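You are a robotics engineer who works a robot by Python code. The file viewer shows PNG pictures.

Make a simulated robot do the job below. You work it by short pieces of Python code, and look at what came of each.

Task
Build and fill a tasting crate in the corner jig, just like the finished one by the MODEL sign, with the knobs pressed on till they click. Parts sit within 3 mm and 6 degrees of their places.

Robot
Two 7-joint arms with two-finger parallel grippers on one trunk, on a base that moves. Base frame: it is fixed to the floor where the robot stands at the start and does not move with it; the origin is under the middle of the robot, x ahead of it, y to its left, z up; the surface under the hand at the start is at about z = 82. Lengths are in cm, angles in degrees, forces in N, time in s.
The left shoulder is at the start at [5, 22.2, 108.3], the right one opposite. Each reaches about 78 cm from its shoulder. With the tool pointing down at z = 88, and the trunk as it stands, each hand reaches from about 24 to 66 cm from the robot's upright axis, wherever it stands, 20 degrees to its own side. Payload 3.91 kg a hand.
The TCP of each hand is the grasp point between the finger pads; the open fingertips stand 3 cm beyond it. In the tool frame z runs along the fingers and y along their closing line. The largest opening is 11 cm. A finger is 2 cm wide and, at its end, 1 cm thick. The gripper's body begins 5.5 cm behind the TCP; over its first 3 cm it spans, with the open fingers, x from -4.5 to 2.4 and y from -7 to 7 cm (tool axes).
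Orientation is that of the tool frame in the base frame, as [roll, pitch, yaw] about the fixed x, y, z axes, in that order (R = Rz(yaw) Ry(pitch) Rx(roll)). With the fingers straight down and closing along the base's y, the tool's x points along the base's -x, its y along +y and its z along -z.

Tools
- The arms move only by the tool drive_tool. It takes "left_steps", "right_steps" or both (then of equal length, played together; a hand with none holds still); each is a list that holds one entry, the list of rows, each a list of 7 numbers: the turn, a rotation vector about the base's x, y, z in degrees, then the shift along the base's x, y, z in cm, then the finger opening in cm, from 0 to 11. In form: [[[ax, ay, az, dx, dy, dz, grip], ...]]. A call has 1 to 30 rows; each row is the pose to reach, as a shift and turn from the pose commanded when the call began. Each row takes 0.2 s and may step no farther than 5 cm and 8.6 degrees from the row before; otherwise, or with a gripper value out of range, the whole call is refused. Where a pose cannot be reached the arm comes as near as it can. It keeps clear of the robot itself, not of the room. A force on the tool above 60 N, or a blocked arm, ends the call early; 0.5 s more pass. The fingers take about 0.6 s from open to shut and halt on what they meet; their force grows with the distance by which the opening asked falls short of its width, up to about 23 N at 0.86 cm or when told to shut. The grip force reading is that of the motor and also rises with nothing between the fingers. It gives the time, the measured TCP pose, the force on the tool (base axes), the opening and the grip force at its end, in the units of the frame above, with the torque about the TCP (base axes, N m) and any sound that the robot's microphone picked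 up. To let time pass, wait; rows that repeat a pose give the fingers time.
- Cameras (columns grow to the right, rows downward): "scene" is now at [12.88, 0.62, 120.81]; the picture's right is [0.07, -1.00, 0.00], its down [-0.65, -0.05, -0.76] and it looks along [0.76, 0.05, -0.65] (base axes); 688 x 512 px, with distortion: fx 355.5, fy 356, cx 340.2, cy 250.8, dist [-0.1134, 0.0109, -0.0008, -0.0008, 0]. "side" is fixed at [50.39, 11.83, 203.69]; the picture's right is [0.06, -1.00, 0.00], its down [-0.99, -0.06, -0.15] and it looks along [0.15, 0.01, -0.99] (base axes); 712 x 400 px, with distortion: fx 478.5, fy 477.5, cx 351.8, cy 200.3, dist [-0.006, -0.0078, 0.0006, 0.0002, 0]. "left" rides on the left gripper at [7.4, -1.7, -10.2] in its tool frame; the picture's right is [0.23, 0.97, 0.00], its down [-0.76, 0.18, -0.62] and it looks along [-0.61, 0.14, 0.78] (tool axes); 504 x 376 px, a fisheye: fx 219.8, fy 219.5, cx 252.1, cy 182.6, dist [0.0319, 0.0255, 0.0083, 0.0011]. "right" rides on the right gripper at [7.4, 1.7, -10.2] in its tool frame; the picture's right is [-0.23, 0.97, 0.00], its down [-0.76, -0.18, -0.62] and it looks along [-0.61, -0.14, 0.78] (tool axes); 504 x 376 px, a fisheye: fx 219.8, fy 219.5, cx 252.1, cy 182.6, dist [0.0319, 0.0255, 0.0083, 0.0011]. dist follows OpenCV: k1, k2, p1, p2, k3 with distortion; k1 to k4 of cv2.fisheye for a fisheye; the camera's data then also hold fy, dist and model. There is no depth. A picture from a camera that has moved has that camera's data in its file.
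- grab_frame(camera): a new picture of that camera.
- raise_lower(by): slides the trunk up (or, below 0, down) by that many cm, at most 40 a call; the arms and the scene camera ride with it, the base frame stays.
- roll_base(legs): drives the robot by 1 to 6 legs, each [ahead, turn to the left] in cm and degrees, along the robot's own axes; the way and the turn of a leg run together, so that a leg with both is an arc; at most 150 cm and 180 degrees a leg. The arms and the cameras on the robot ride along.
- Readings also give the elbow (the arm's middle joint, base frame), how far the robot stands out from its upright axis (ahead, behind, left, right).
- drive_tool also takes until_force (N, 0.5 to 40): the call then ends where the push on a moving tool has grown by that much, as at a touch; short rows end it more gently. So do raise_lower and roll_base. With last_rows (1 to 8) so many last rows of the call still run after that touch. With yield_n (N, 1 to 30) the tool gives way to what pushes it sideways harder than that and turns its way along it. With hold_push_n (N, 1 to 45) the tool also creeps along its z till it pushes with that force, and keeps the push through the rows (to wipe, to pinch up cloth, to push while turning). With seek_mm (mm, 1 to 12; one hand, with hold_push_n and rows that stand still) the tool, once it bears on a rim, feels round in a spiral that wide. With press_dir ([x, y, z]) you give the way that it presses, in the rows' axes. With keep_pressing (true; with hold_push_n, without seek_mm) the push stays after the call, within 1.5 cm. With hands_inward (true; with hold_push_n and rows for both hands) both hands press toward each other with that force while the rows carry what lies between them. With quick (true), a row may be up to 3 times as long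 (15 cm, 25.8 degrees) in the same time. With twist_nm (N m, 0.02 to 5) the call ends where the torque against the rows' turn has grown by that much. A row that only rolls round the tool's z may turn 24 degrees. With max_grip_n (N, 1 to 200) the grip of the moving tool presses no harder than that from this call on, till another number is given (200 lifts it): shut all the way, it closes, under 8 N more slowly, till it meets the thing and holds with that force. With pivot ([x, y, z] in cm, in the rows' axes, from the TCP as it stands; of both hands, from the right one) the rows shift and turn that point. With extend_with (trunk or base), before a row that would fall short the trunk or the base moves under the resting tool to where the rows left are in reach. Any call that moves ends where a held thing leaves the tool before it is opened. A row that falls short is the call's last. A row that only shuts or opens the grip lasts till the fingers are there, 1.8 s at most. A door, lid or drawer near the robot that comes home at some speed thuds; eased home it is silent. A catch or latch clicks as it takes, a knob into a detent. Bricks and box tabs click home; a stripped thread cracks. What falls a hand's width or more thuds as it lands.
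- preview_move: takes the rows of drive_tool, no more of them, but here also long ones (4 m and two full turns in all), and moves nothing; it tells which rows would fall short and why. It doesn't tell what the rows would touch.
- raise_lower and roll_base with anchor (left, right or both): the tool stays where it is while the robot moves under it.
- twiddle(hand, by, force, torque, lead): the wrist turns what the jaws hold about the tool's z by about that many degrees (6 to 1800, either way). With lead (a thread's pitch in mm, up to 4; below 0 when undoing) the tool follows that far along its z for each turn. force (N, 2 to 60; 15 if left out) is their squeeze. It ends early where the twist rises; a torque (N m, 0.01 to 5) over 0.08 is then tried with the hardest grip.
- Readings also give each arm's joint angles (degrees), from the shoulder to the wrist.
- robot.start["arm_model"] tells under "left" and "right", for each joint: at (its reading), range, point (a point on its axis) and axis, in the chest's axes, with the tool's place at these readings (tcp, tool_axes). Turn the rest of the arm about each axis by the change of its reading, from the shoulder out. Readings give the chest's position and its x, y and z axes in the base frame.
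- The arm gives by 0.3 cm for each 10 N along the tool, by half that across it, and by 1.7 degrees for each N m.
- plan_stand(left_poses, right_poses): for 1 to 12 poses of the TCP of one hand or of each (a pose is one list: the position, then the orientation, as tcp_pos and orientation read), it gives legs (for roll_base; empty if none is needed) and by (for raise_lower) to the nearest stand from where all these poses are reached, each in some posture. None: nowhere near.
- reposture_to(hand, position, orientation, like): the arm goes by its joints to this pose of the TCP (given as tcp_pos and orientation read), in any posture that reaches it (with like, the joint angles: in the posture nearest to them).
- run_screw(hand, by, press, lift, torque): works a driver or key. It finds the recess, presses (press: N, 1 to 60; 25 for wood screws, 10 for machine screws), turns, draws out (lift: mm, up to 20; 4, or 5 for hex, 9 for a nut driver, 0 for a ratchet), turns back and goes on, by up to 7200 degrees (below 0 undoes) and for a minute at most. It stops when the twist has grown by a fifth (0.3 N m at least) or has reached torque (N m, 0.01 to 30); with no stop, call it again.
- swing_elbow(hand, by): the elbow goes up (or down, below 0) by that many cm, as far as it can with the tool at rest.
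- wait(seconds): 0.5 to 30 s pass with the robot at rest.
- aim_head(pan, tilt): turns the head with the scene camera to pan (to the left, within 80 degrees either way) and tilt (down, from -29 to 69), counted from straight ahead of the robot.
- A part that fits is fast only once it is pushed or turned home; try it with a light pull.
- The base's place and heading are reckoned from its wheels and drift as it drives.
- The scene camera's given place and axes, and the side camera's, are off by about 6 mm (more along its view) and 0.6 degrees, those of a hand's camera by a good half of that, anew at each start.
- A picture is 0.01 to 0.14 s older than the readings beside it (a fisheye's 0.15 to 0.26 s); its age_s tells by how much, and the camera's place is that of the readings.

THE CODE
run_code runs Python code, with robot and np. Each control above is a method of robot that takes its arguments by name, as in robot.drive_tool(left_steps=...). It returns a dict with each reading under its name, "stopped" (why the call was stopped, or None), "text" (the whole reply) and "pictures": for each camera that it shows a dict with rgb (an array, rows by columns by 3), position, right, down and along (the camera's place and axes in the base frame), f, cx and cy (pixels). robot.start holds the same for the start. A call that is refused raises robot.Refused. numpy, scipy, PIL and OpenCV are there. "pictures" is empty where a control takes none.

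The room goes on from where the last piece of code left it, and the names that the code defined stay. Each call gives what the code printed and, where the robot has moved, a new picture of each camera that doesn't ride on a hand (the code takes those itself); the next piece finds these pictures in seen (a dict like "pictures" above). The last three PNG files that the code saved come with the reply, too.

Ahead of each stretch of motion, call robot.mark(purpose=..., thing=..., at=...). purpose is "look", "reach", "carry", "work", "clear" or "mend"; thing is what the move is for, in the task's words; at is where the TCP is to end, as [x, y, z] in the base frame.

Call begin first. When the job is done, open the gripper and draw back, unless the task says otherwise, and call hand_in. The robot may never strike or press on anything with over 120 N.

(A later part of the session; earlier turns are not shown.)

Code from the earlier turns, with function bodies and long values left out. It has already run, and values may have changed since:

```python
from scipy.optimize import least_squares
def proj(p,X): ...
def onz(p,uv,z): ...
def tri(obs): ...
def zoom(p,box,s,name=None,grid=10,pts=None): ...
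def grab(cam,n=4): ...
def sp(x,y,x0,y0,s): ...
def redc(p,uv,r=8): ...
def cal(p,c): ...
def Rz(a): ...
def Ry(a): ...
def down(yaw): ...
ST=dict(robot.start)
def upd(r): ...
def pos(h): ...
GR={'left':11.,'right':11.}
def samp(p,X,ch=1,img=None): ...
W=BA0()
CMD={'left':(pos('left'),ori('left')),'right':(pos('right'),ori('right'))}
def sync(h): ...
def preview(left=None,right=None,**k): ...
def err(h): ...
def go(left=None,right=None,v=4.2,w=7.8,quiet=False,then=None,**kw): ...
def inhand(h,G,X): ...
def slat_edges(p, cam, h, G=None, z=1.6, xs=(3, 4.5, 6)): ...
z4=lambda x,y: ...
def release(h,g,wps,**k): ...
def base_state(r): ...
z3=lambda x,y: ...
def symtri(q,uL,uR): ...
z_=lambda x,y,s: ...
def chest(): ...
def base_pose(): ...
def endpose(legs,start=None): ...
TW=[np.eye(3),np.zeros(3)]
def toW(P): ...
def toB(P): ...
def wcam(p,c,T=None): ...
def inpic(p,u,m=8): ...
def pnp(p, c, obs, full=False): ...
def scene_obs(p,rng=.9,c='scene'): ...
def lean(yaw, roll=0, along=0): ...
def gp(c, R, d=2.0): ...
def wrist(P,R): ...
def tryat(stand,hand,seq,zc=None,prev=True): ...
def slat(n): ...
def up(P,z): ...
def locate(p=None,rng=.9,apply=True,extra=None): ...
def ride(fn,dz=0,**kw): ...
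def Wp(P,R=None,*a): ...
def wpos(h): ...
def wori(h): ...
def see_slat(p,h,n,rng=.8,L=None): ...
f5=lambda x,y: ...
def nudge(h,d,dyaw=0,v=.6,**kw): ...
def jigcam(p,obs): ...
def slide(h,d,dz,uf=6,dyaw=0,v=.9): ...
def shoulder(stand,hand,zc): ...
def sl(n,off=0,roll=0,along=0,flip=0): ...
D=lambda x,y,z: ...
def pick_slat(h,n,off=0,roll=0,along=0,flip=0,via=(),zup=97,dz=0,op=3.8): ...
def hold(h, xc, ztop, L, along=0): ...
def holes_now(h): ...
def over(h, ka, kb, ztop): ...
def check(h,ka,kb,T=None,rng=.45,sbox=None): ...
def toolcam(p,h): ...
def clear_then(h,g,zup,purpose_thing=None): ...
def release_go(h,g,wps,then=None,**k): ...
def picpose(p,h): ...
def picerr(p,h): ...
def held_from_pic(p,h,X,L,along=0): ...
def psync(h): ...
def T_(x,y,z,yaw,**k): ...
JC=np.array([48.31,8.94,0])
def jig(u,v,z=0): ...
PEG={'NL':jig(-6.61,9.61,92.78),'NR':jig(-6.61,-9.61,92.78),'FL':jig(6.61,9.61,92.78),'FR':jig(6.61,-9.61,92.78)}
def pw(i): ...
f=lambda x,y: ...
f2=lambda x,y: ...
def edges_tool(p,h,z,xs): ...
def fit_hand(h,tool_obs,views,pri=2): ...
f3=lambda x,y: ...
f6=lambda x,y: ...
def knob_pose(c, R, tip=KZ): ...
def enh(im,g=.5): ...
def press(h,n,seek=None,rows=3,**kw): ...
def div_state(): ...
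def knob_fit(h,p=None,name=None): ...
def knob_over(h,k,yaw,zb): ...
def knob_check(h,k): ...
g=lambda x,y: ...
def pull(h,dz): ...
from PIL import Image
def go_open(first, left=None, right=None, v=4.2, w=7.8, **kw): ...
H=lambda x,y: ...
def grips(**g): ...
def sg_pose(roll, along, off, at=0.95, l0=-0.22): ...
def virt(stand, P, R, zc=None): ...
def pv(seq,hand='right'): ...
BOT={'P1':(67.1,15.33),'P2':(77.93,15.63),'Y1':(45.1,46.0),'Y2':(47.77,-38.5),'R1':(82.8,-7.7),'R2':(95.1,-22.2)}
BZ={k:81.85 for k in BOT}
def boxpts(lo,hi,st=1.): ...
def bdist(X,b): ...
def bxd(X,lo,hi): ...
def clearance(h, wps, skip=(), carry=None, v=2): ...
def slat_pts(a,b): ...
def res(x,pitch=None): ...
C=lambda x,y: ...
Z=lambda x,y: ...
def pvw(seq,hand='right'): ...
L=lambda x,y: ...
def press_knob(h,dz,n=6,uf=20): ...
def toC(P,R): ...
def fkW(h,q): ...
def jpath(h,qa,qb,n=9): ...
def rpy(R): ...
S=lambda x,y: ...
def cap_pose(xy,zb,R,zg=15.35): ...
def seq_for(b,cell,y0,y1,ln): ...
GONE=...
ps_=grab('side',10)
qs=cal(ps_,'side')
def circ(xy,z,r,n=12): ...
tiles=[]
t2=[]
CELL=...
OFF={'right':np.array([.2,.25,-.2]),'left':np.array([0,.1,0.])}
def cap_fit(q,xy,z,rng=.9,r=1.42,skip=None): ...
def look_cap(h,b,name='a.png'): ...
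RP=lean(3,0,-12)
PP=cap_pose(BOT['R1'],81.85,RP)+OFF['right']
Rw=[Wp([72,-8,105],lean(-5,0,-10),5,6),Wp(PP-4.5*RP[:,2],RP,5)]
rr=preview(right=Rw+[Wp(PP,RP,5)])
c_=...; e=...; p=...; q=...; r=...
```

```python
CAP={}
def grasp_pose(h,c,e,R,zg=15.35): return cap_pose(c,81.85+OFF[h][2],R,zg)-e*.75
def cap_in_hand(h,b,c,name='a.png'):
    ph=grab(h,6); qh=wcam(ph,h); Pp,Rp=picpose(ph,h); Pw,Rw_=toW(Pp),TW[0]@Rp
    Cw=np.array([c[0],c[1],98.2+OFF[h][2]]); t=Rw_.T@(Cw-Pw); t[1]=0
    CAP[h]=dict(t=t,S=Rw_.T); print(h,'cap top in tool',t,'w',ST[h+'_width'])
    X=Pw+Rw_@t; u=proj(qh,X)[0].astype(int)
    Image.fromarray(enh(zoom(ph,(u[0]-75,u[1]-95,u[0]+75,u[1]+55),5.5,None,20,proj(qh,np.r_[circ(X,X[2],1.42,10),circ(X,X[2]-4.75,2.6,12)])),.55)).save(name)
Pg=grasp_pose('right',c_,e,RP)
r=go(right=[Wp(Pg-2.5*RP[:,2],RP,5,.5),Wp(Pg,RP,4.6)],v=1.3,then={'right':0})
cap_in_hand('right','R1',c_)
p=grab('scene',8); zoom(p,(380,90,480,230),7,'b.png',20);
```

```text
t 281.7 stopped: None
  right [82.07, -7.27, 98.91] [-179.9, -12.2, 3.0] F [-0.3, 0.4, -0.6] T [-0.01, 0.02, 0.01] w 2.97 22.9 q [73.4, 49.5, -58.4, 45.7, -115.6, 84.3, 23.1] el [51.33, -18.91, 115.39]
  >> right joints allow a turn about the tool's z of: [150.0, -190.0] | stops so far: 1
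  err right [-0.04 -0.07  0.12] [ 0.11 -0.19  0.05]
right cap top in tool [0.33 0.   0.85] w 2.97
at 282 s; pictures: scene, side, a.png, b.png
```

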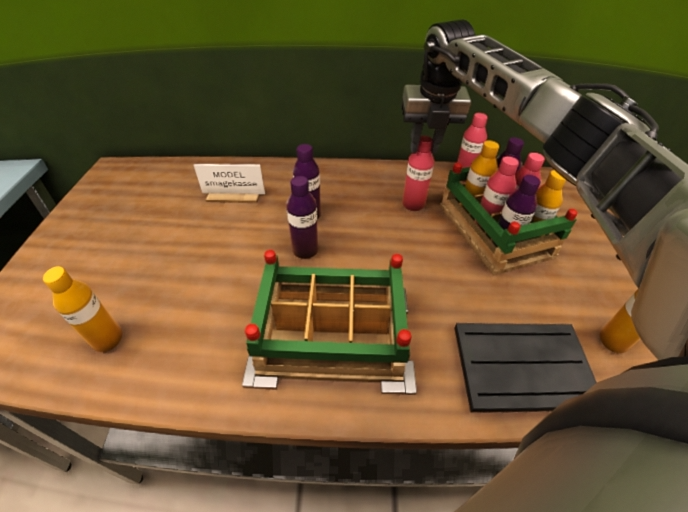

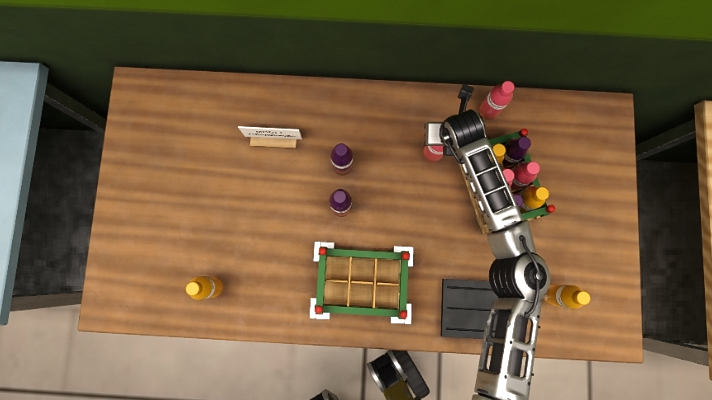

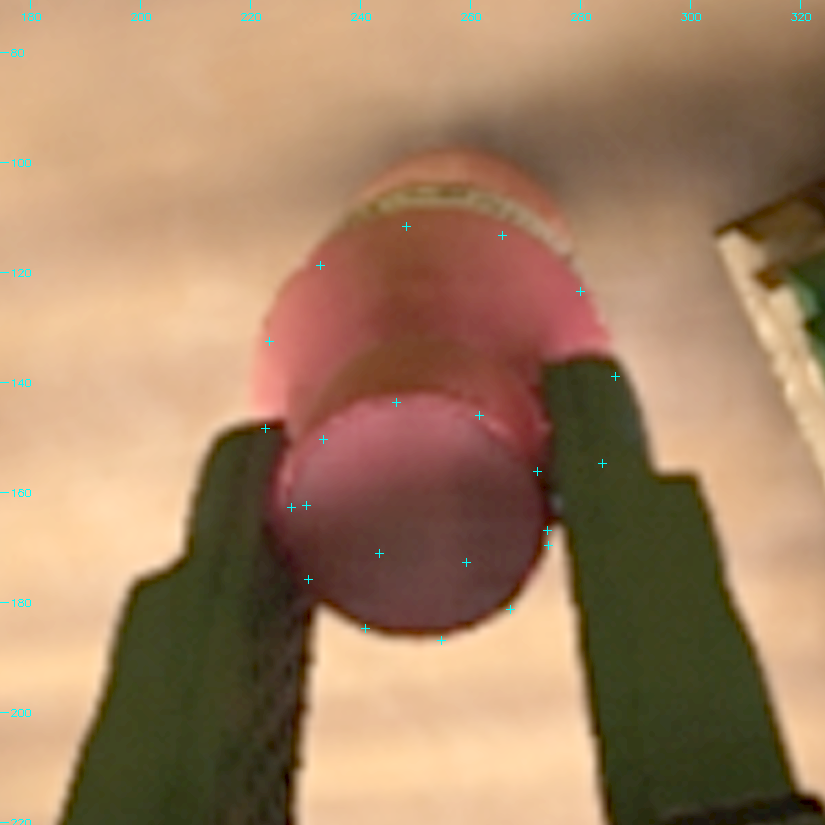

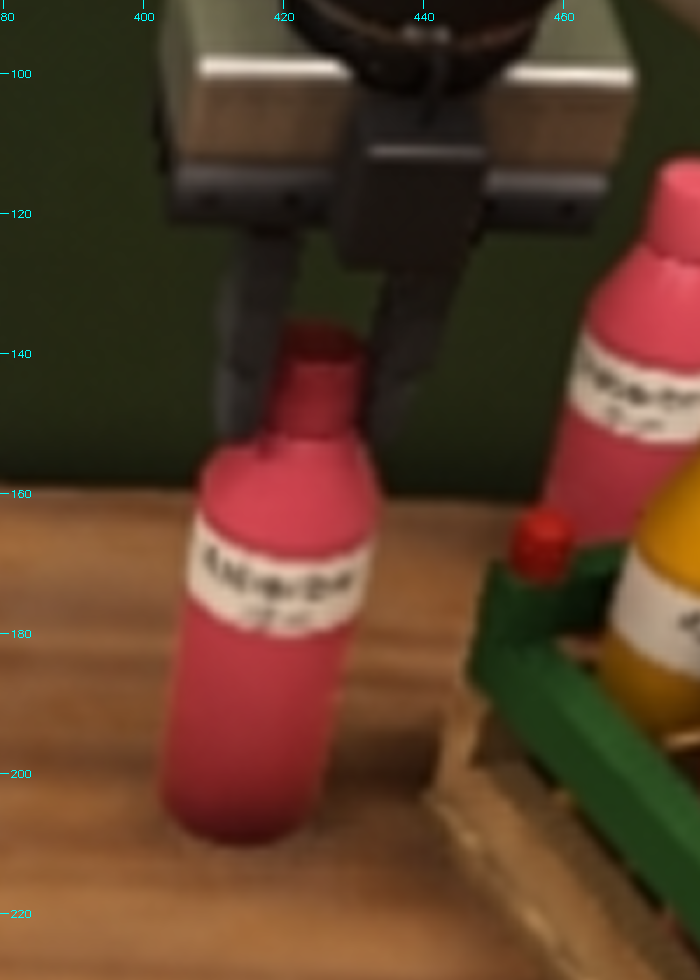

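```python
def bot_pose(h,xy,zb,dyaw):
    # tool pose that puts the held bottle upright at xy with its bottom at zb (true), turned by dyaw from the pick
    R=Rz(dyaw)@CAP[h]['S'].T; return np.array([xy[0],xy[1],zb+16.35+OFF[h][2]])-R@CAP[h]['t'],R
def bot_load(h):
    X=np.vstack([circ((0,0),z-16.35,np.interp(z,[0,11.6,14,16.35],[2.6,2.6,1.5,1.5]),24) for z in np.arange(0,16.4,1.)]); return CAP[h]['t']+X@CAP[h]['S'].T
def BW(h,xy,zb,dyaw,*a): return Wp(*bot_pose(h,xy,zb,dyaw),0,*a)
def look_bot(h,cell,zb,name='a.png'):
    p=grab('scene',10); q=wcam(p,'scene'); C=CELL[cell]; u=proj(q,up(C,zb+3))[0].astype(int); box=(u[0]-45,u[1]-60,u[0]+45,u[1]+50)
    Image.fromarray(enh(zoom(p,box,10,None,10,proj(q,circ(C,zb,2.6,16))),.7)).save(name)
    ph=grab(h,6); qh=wcam(ph,h); Image.fromarray(enh(zoom(ph,(170,30,340,200),6,None,20),.6)).save('b.png')
    ps_=grab('side',8); qs=cal(ps_,'side'); zoom(ps_,(305,235,425,330),9,'c.png',20,proj(qs,np.r_[circ(C,zb+11.6,2.6,12),circ(C,zb+16.35,1.48,8)]))
    Pp,Rp=picpose(ph,h); print('cap by pose - cell',toW(Pp)+TW[0]@Rp@CAP[h]['t']-up(C,zb+16.35),picerr(ph,h),box); return p,q,ph,qh,box
h='right'; C=CELL['NM'][:2]+OFF[h][:2]; B0=c_[:2]
Rw=[BW(h,B0,84,0,1,.45),BW(h,B0+[-2,1],93,8,6),BW(h,C+[4,-1],93,100,3),BW(h,C,91.1,106,1,.7)]
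clearance(h,Rw,skip=('R1',),carry=bot_load(h)); rr=preview(right=Rw)
if 'every row' in rr['text']:
    robot.mark(purpose='carry',thing='pink bottle',at=list(Rw[-1][0]))
    r=go(right=Rw,v=3.8); p,q,ph,qh,box=look_bot(h,'NM',91.1)
```

```text
{'model': (np.float64(3.6), 'load', [82.0, -7.0, 99.0]), 'crate': (np.float64(0.0), 'load', [58.0, 4.0, 110.0])}
18 rows: every row is in reach
t 285.9 stopped: None
  right [45.77, 8.83, 108.26] [180.0, -12.3, 108.9] F [-0.9, 1.0, -2.7] T [-0.05, 0.0, 0.0] w 2.91 22.7 q [71.5, 55.0, -54.5, 125.8, -85.5, 100.2, -6.6] el [50.55, -21.2, 115.38]
  >> right joints allow a turn about the tool's z of: [180.0, -160.0] | stops so far: 1
  err right [-0.01 -0.15  0.25] [ 0.06 -0.06 -0.08]
cap by pose - cell [ 0.36  0.24 -0.06] (array([ 0.16, -0.01,  0.14]), array([ 0.01, -0.13,  0.07])) (np.int64(283), np.int64(245), np.int64(373), np.int64(355))
at 286 s; pictures: scene, side, a.png, b.png, c.png
```

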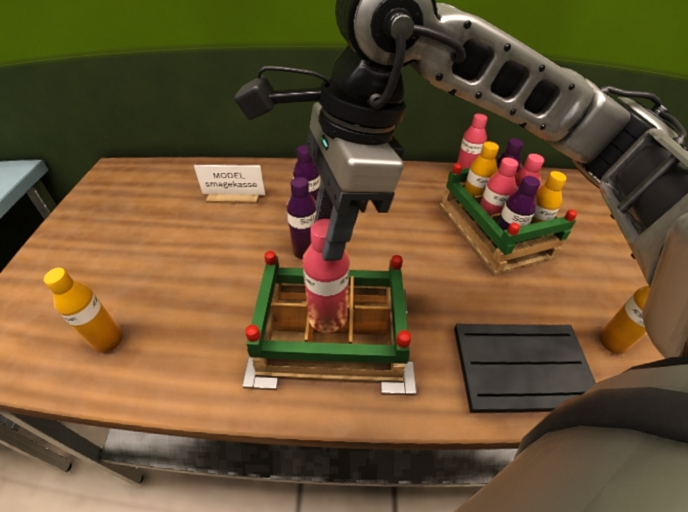

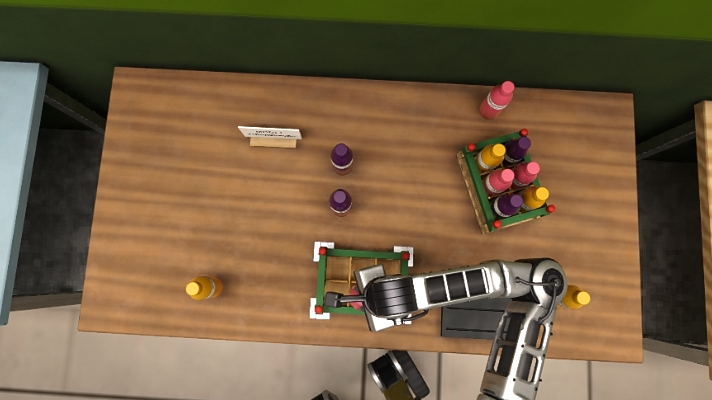

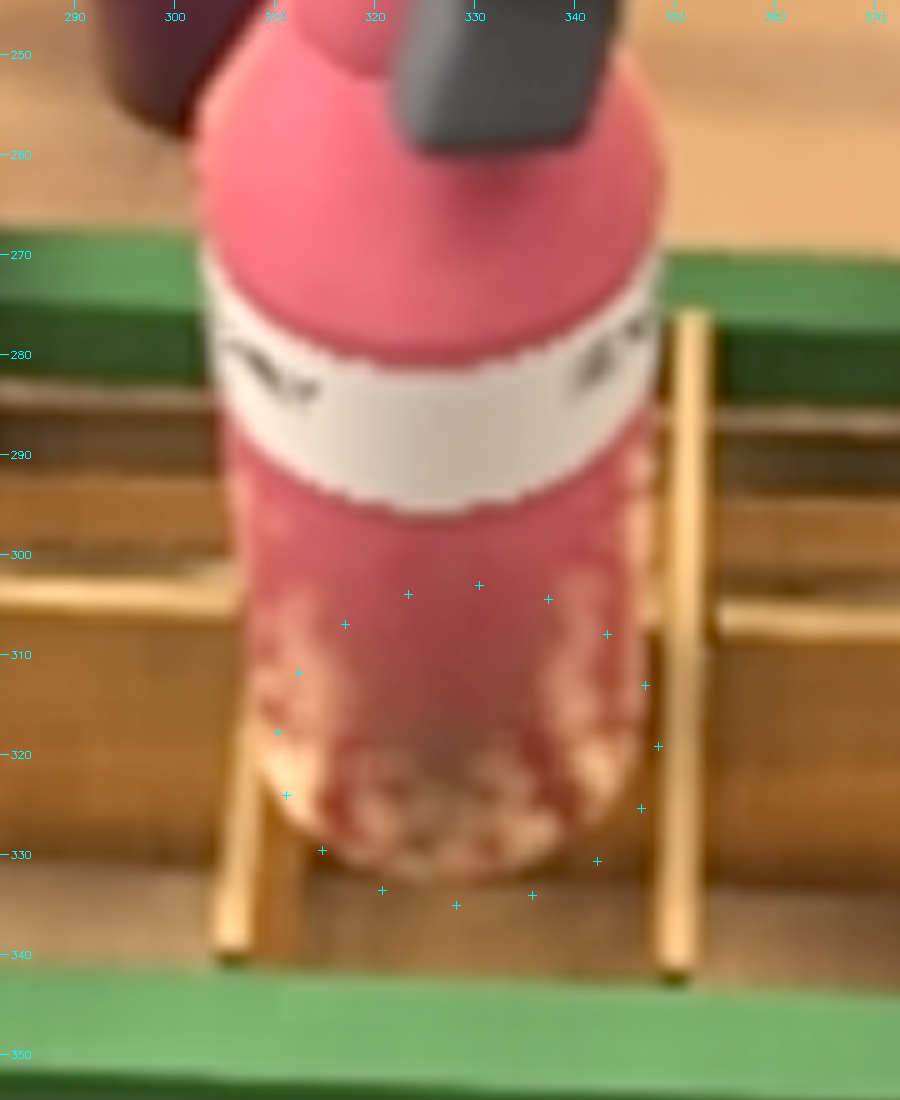

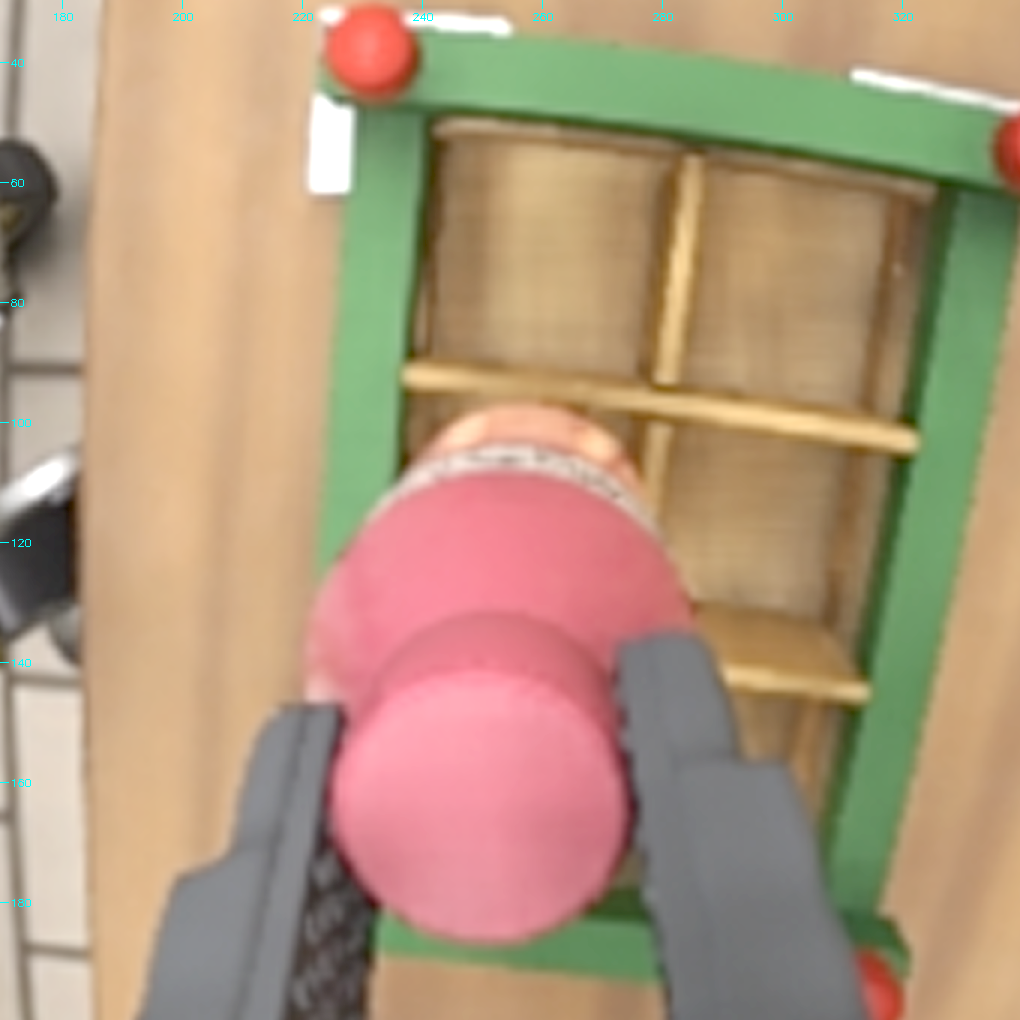

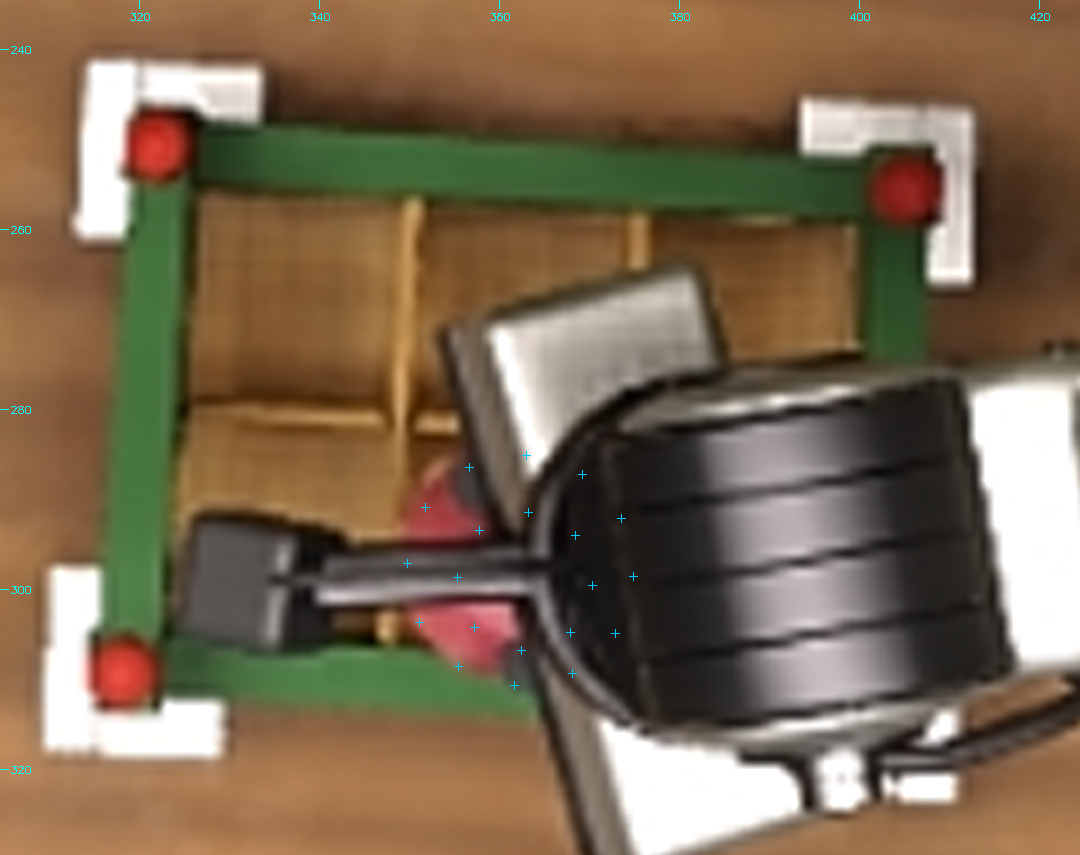

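```python
def fitc(q,uvs,z,r=2.6):
    X=onz(q,np.array(uvs),z)[:,:2]; c0=X.mean(0); d=q['position'][:2]-c0; c0=c0-d/np.linalg.norm(d)*2
    s=least_squares(lambda c:np.linalg.norm(X-c,axis=1)-r,c0); return s.x,s.fun
Hh=lambda x,y: sp(x,y,170,30,6); Sx=lambda x,y: sp(x,y,box[0],box[1],10)
zb=91.1+.14
print('hand bottom',fitc(qh,[Hh(*u) for u in[(440,435),(480,410),(530,402),(580,415),(625,456)]],zb-.2))
print('hand label top',fitc(qh,[Hh(*u) for u in[(385,512),(440,478),(510,468),(590,488),(645,528)]],zb-.2+10.6))
for n,u,z in[('div L',(520,385),90.1),('div L',(800,424),90.1),('div R',(800,684),90.1),('long',(657,470),90.1),('long',(680,250),90.1),('green in',(402,420),89.6),('green in',(415,230),89.6),('green out',(330,420),89.6)]: print(n,onz(qh,Hh(*u),z-.2))
print('scene bottom',fitc(q,[Sx(*u) for u in[(250,720),(275,805),(350,868),(440,885),(540,866),(615,805),(643,720)]],zb),CELL['NM'])
print('scene label low',fitc(q,[Sx(*u) for u in[(250,452),(330,500),(425,515),(530,500),(620,445)]],zb+8.2))
for n,u,z in[('div L',(232,945),90.1),('div R',(677,965),90.1),('div R',(688,500),90.1),('long',(150,597),90.1),('long',(800,618),90.1),('green in',(450,978),89.6)]: print(n,onz(q,Sx(*u),z))
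```

```text
hand bottom (array([45.58,  9.59]), array([ 0.  , -0.  , -0.  ,  0.01, -0.01]))
hand label top (array([45.63,  9.53]), array([-0.01,  0.02, -0.  , -0.01,  0.  ]))
div L [[45.14 12.45 89.9 ]]
div L [[51.36 12.44 89.9 ]]
div R [[52.43  6.47 89.9 ]]
long [[48.36 10.94 89.9 ]]
long [[48.2  15.83 89.9 ]]
green in [[42.58 11.34 89.4 ]]
green in [[42.47 15.62 89.4 ]]
green out [[40.95 11.19 89.4 ]]
scene bottom (array([45.5 ,  9.44]), array([ 0.09,  0.03,  0.01, -0.04,  0.  ,  0.04,  0.08])) [45.33  9.15  0.  ]
scene label low (array([45.37,  9.39]), array([ 0.07, -0.01, -0.06, -0.01,  0.07]))
div L [[42.58 12.16 90.1 ]]
div R [[42.54  6.2  90.1 ]]
div R [[50.32  6.2  90.1 ]]
long [[48.22 13.94 90.1 ]]
long [[48.26  4.55 90.1 ]]
green in [[42.5   9.24 89.6 ]]
at 286 s; pictures: none, as the robot has not moved
```

```python
def lower(h,d,dz,uf=4):
    P=toW(CMD[h][0])+[d[0],d[1],0]
    return go(**{h:[Wp(P-[0,0,.35],None,0,.1,.35),Wp(P-[0,0,1.8],None,0,.1,.7),Wp(P-[0,0,dz-.7],None,0,.1,1),Wp(P-[0,0,dz],None,0,.1,.5)]},v=.6,until_force=uf)
def bot_z(h):
    Pp,Rp=picpose(grab(h,1),h); X=toW(Pp)+TW[0]@Rp@CAP[h]['t']; print('cap',X,'bottom z',X[2]-16.35-OFF[h][2]); return X
r=lower('right',(-.2,-.2),8.35); bot_z('right')
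p=grab('scene',8); Image.fromarray(enh(zoom(p,(235,230,425,395),6.5,None,20),.8)).save('a.png')
```

```text
t 290.7 stopped: stopped in row 20 (right hand): the force on the tool changed by as much as was asked; the commanded pose now lies on the row's line, as far along as the tool got
  right [45.61, 8.62, 100.15] [180.0, -12.3, 108.8] F [0.4, -0.5, -2.4] T [-0.03, -0.03, -0.01] w 2.91 22.9 q [60.3, 57.8, -60.0, 127.9, -97.7, 90.6, -9.9] el [49.3, -23.21, 112.6]
  >> right joints allow a turn about the tool's z of: [180.0, -160.0] | stops so far: 1 | stopped in row 20 (right hand): the force on the tool changed by as much as was asked; the commanded pose now lies on the row's line, as far along as the tool got
  err right [0. 0. 0.] [0. 0. 0.]
cap [45.34  9.18 99.27] bottom z 83.12147209472703
at 291 s; pictures: scene, side, a.png
```

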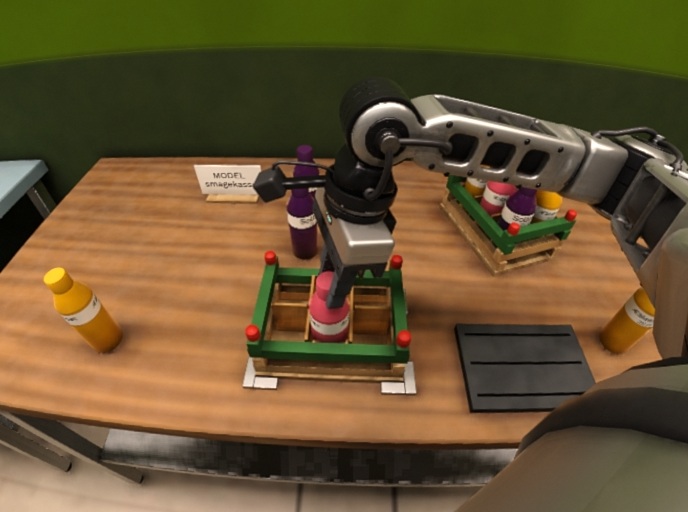

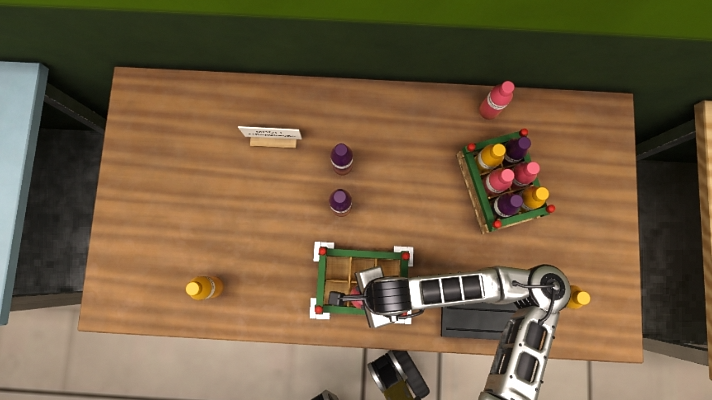

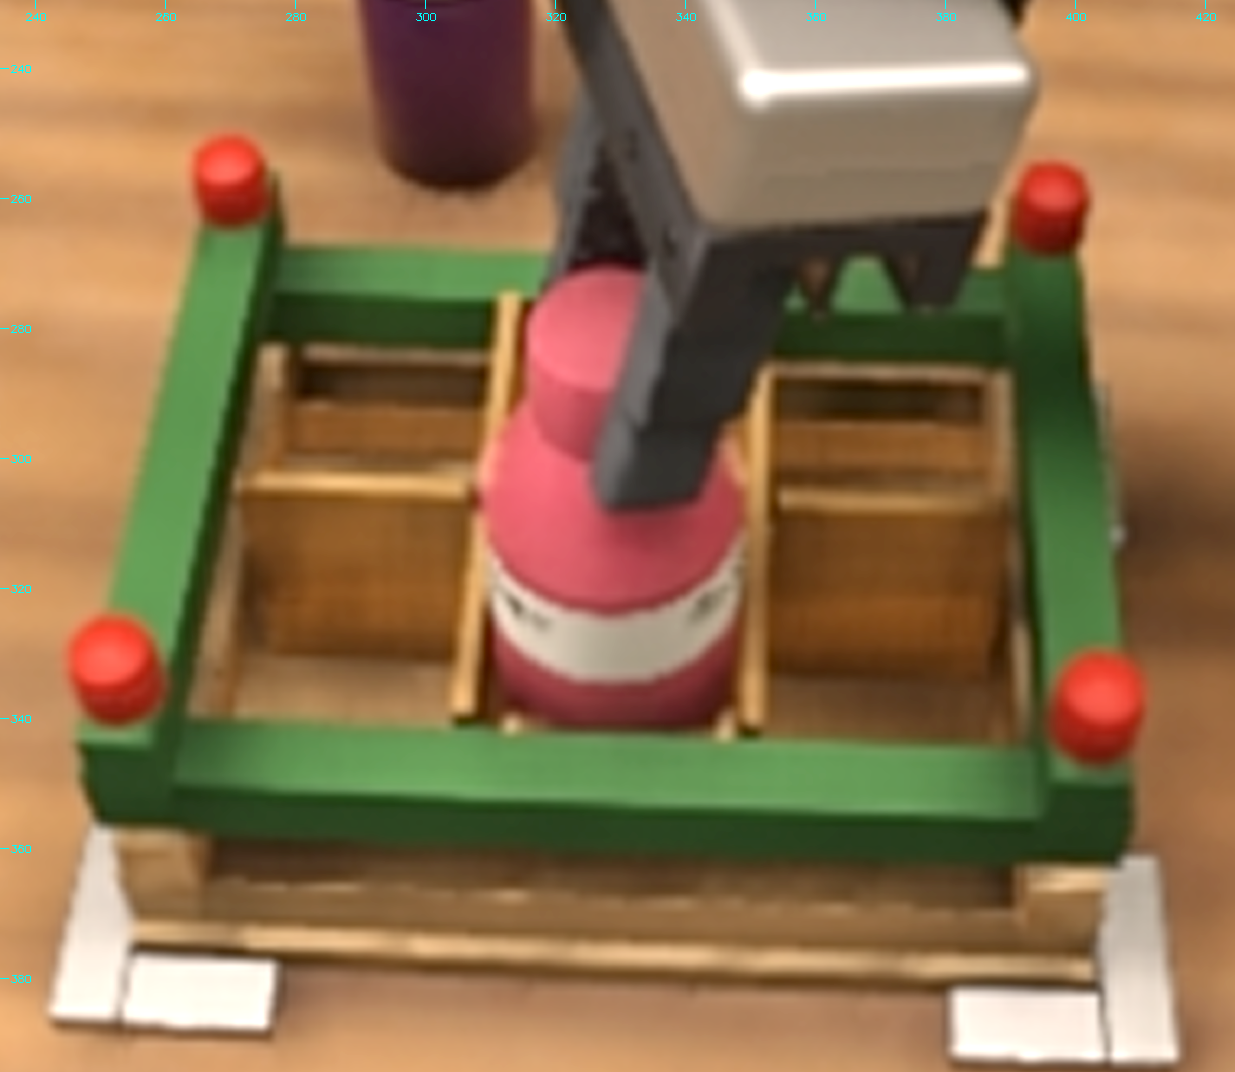

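```python
BOT['R1']=tuple(CELL['NM'][:2]); BZ['R1']=83.04
psync('right'); psync('left'); PR=toW(CMD['right'][0]); Rr=TW[0]@CMD['right'][1]
OFF['right']=np.array([.1,.25,-.2])
RP=down(55); PP=cap_pose(BOT['P1'],81.85,RP)+OFF['right']
RY=down(115); PY=cap_pose(BOT['Y1'],81.85,RY)+OFF['left']
Rw=[Wp(PR-5.2*Rr[:,2],None,4.8,1.5,.7),Wp(PP+[-4,-1.5,6.2],RP,5,3),Wp(PP+[0,0,4.5],RP,5)]
Lw=[Wp(PY+[-8,-1,8],RY,5,6),Wp(PY+[0,0,4.5],RY,5)]
GR['right']=4.6; clearance('right',Rw+[Wp(PP,RP,5)]); clearance('left',Lw+[Wp(PY,RY,5)]); rr=preview(right=Rw+[Wp(PP,RP,5)],left=Lw+[Wp(PY,RY,5)])
if 'every row' in rr['text']:
    robot.mark(purpose='reach',thing='purple bottle',at=list(toB(PP)))
    r=go_open({'right':4.6},right=Rw,left=Lw); cR,eR=look_cap('right','P1','a.png'); cL,eL=look_cap('left','Y1','b.png')
```

```text
{'R1': (np.float64(0.8), 'fing', [46.0, 9.0, 100.0]), 'crate': (np.float64(3.7), 'fing', [46.0, 9.0, 100.0]), 'P1': (np.float64(1.0), 'fing', [67.0, 16.0, 99.0])}
{'Y1': (np.float64(1.0), 'fing', [45.0, 46.0, 99.0])}
13 rows: every row is in reach
t 294.0 stopped: None
  left [45.12, 46.11, 103.54] [-180.0, 0.1, 115.2] F [-0.6, -0.7, 0.2] T [0.04, 0.0, -0.04] w 4.9 0.1 q [88.2, 21.6, -82.7, 64.5, 85.7, -95.4, -56.2] el [16.58, 48.66, 119.99]
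  right [67.58, 15.67, 103.33] [179.9, 0.1, 54.9] F [-0.5, -0.9, 0.4] T [-0.02, -0.04, -0.01] w 4.91 0.1 q [80.7, 30.8, -67.5, 61.6, -105.8, 101.6, 6.8] el [52.22, -8.61, 117.04]
  >> left joints allow a turn about the tool's z of: [110.0, -230.0] | right joints allow a turn about the tool's z of: [170.0, -180.0] | stops so far: 1
  err left [-0.08 -0.06 -0.16] [-0.09 -0.04  0.23]
  err right [ 0.3   0.03 -0.17] [-0.14 -0.02 -0.07]
right P1 cap [67.31 15.66 98.  ] minus map [0.21 0.33] score 9.5 err [ 0.25 -0.03 -0.16]
left Y1 cap [44.99 45.88 98.2 ] minus map [-0.11 -0.12] score 9.5 err [-0.17 -0.15 -0.23]
at 294 s; pictures: scene, side, a.png, b.png
```

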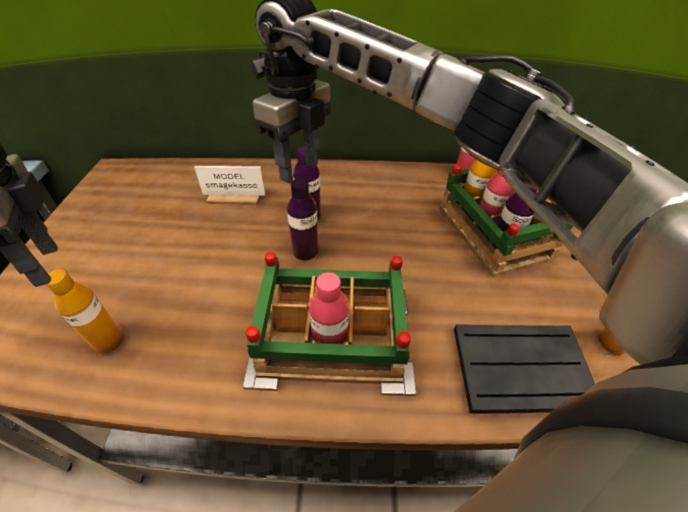

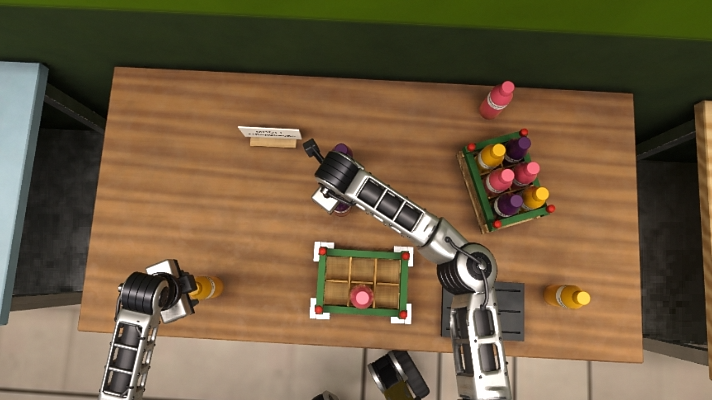

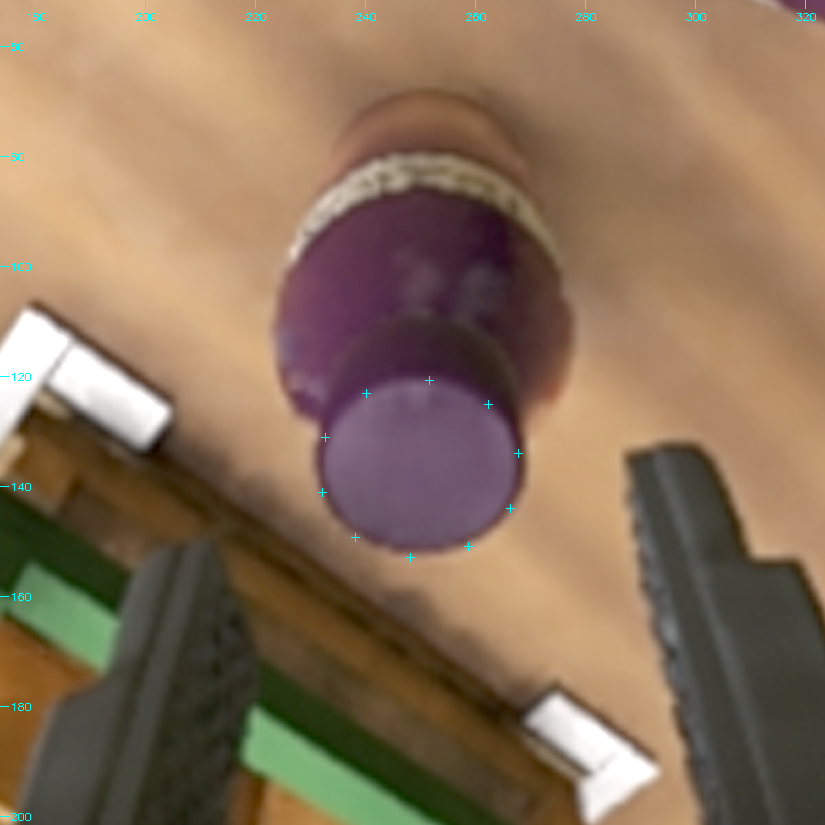

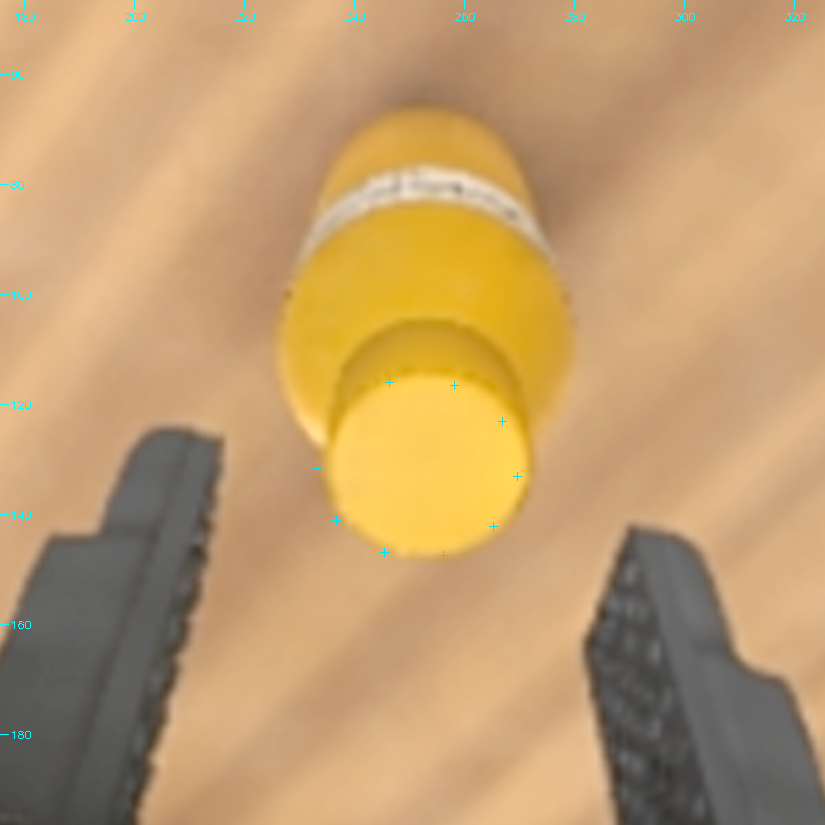

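```python
def cap_click(h,c,x,y):
    ph=grab(h,2); qh=wcam(ph,h); u=proj(qh,c)[0]; u0=u.astype(int); X=onz(qh,sp(x,y,u0[0]-75,u0[1]-85,5.5),c[2])[0]; print(h,X,X-c); return X
cR=cap_click('right',cR,421,464); cL=cap_click('left',cL,429,464)
PgR=grasp_pose('right',cR,eR,RP,15.45); PgL=grasp_pose('left',cL,eL,RY,15.4)
r=go(right=[Wp(PgR+[0,0,2.5],RP,5,.5),Wp(PgR,RP,4.6)],left=[Wp(PgL+[0,0,2.5],RY,5,.5),Wp(PgL,RY,4.6)],v=1.3,then={'right':0,'left':0})
cap_in_hand('right','P1',cR,'a.png'); cap_in_hand('left','Y1',cL,'b.png')
```

```text
right [67.43 15.73 98.  ] [0.12 0.07 0.  ]
left [45.05 46.07 98.2 ] [0.06 0.19 0.  ]
t 296.5 stopped: None
  left [45.31, 46.31, 99.28] [180.0, -0.1, 115.2] F [0.4, 0.0, -0.6] T [0.02, 0.0, -0.03] w 2.93 23.2 q [84.7, 21.2, -85.1, 63.4, 84.2, -90.5, -56.8] el [16.41, 48.13, 118.45]
  right [67.37, 15.7, 99.28] [179.9, -0.3, 54.8] F [0.6, -0.6, 0.2] T [-0.15, -0.03, 0.0] w 2.95 23.0 q [76.6, 30.8, -68.6, 61.7, -107.2, 96.7, 6.8] el [52.08, -8.77, 115.45]
  >> left joints allow a turn about the tool's z of: [110.0, -230.0] | right joints allow a turn about the tool's z of: [170.0, -180.0] | stops so far: 1
  err left [ 0.03  0.06 -0.14] [0.09 0.04 0.23]
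  err right [ 0.05 -0.11  0.06] [ 0.19 -0.25 -0.17]
right cap top in tool [0.08 0.   1.14] w 2.95
left cap top in tool [0.12 0.   1.18] w 2.93
at 297 s; pictures: scene, side, a.png, b.png
```

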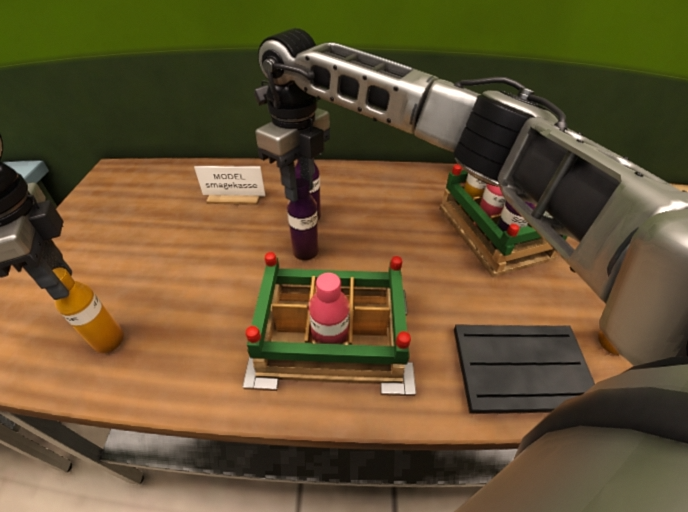

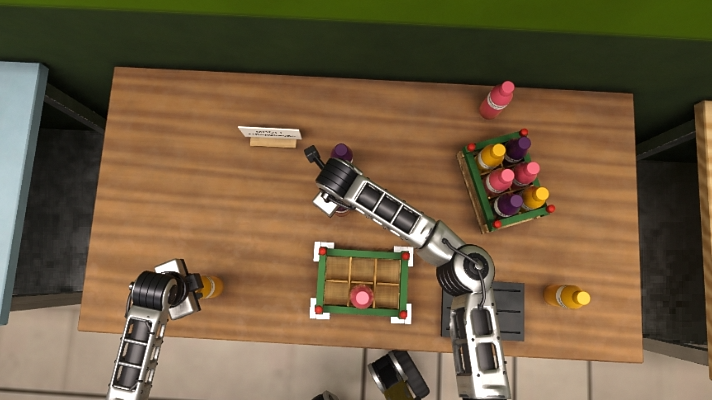

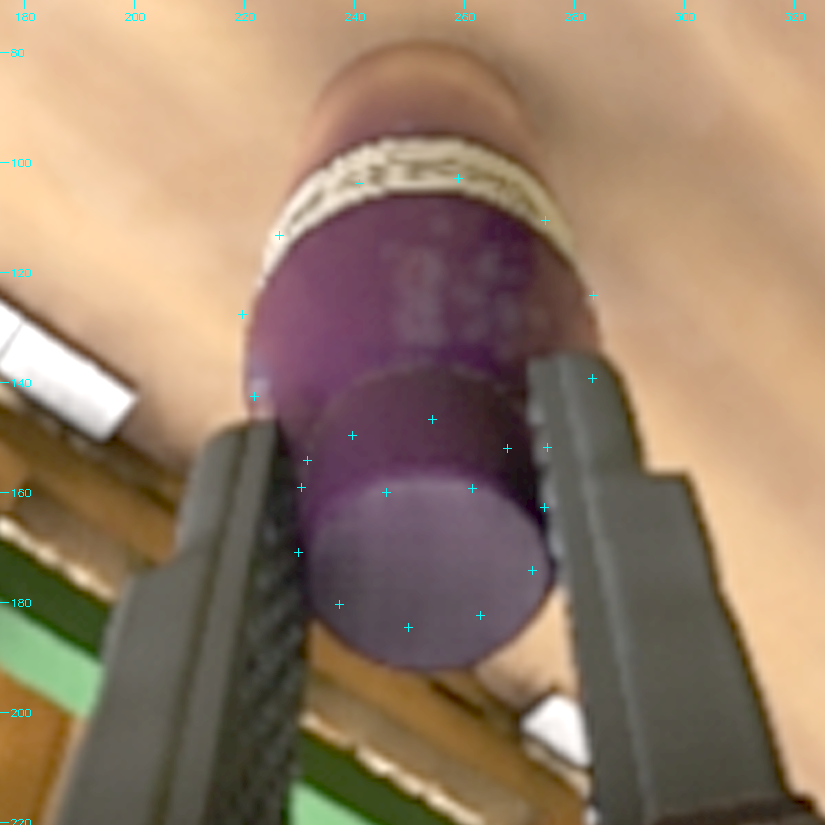

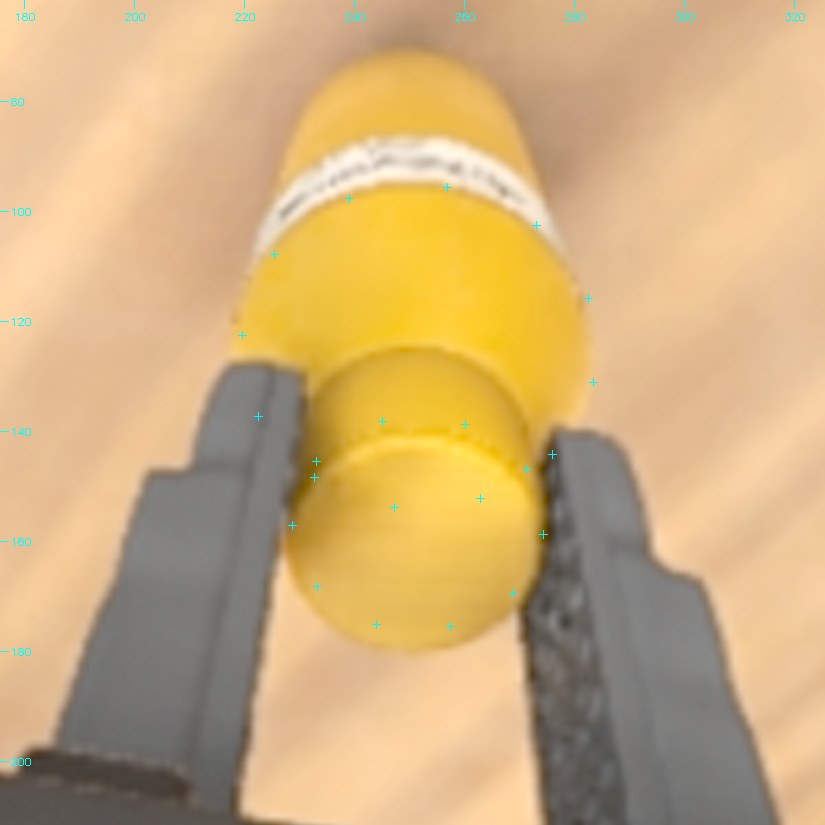

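```python
def prof(h,clicks):
    ph_=grab(h,2); qh_=wcam(ph_,h); Pp,Rp=picpose(ph_,h); X=toW(Pp)+TW[0]@Rp@CAP[h]['t']; u0=proj(qh_,X)[0].astype(int)
    d=qh_['position']-X; d[2]=0; D=np.linalg.norm(d); d/=D; n=np.cross([0,0,1],d); print(h,'cam',D,qh_['position'][2],u0)
    for nm,(x,y),z in clicks:
        Y=onz(qh_,sp(x,y,u0[0]-75,u0[1]-95,5.5),81.85+OFF[h][2]+z)[0]-X; print('  %-10s z %.1f toward cam %.2f side %.2f'%(nm,z,Y@d,Y@n))
prof('right',[('bottom',(425,40),.3),('label lo',(422,135),8.2),('label hi',(422,194),10.6),('cap lo',(428,364),14),('cap front',(430,477),16.35),('cap rear',(428,670),16.35),('cap l',(305,570),16.35),('cap r',(553,575),16.35)])
prof('left',[('bottom',(408,47),.3),('label lo',(408,136),8.2),('label hi',(408,183),10.6),('cap lo',(412,346),14),('cap front',(412,436),16.35),('cap rear',(412,652),16.35),('cap l',(284,540),16.35),('cap r',(541,545),16.35)])
p2=grab('scene',10)
a_=zoom(p,(280,160,330,270),8,None,10); b_=zoom(p2,(280,160,330,270),8,None,10)
Image.fromarray(enh(np.hstack([a_,b_]),.5)).save('a.png')
a_=zoom(p,(30,255,130,360),7,None,10); b_=zoom(p2,(30,255,130,360),7,None,10)
Image.fromarray(enh(np.hstack([a_,b_]),.8)).save('b.png')
Image.fromarray(enh(zoom(grab('right',10),(190,65,320,215),7,None,20),.5)).save('c.png')
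```

```text
right cam 7.671431107065542 109.18556216081083 [251 166]
  bottom     z 0.3 toward cam 2.16 side -0.11
  label lo   z 8.2 toward cam 2.18 side -0.04
  label hi   z 10.6 toward cam 1.97 side -0.03
  cap lo     z 14.0 toward cam 0.89 side -0.11
  cap front  z 16.4 toward cam 0.70 side -0.12
  cap rear   z 16.4 toward cam -2.09 side -0.11
  cap l      z 16.4 toward cam -0.56 side 1.32
  cap r      z 16.4 toward cam -0.63 side -1.55
left cam 7.26970192678316 109.7441524882215 [251 157]
  bottom     z 0.3 toward cam 2.60 side 0.27
  label lo   z 8.2 toward cam 2.46 side 0.19
  label hi   z 10.6 toward cam 2.34 side 0.17
  cap lo     z 14.0 toward cam 1.22 side 0.09
  cap front  z 16.4 toward cam 1.19 side 0.07
  cap rear   z 16.4 toward cam -1.76 side 0.07
  cap l      z 16.4 toward cam -0.15 side 1.52
  cap r      z 16.4 toward cam -0.20 side -1.40
at 297 s; pictures: a.png, b.png, c.png
```

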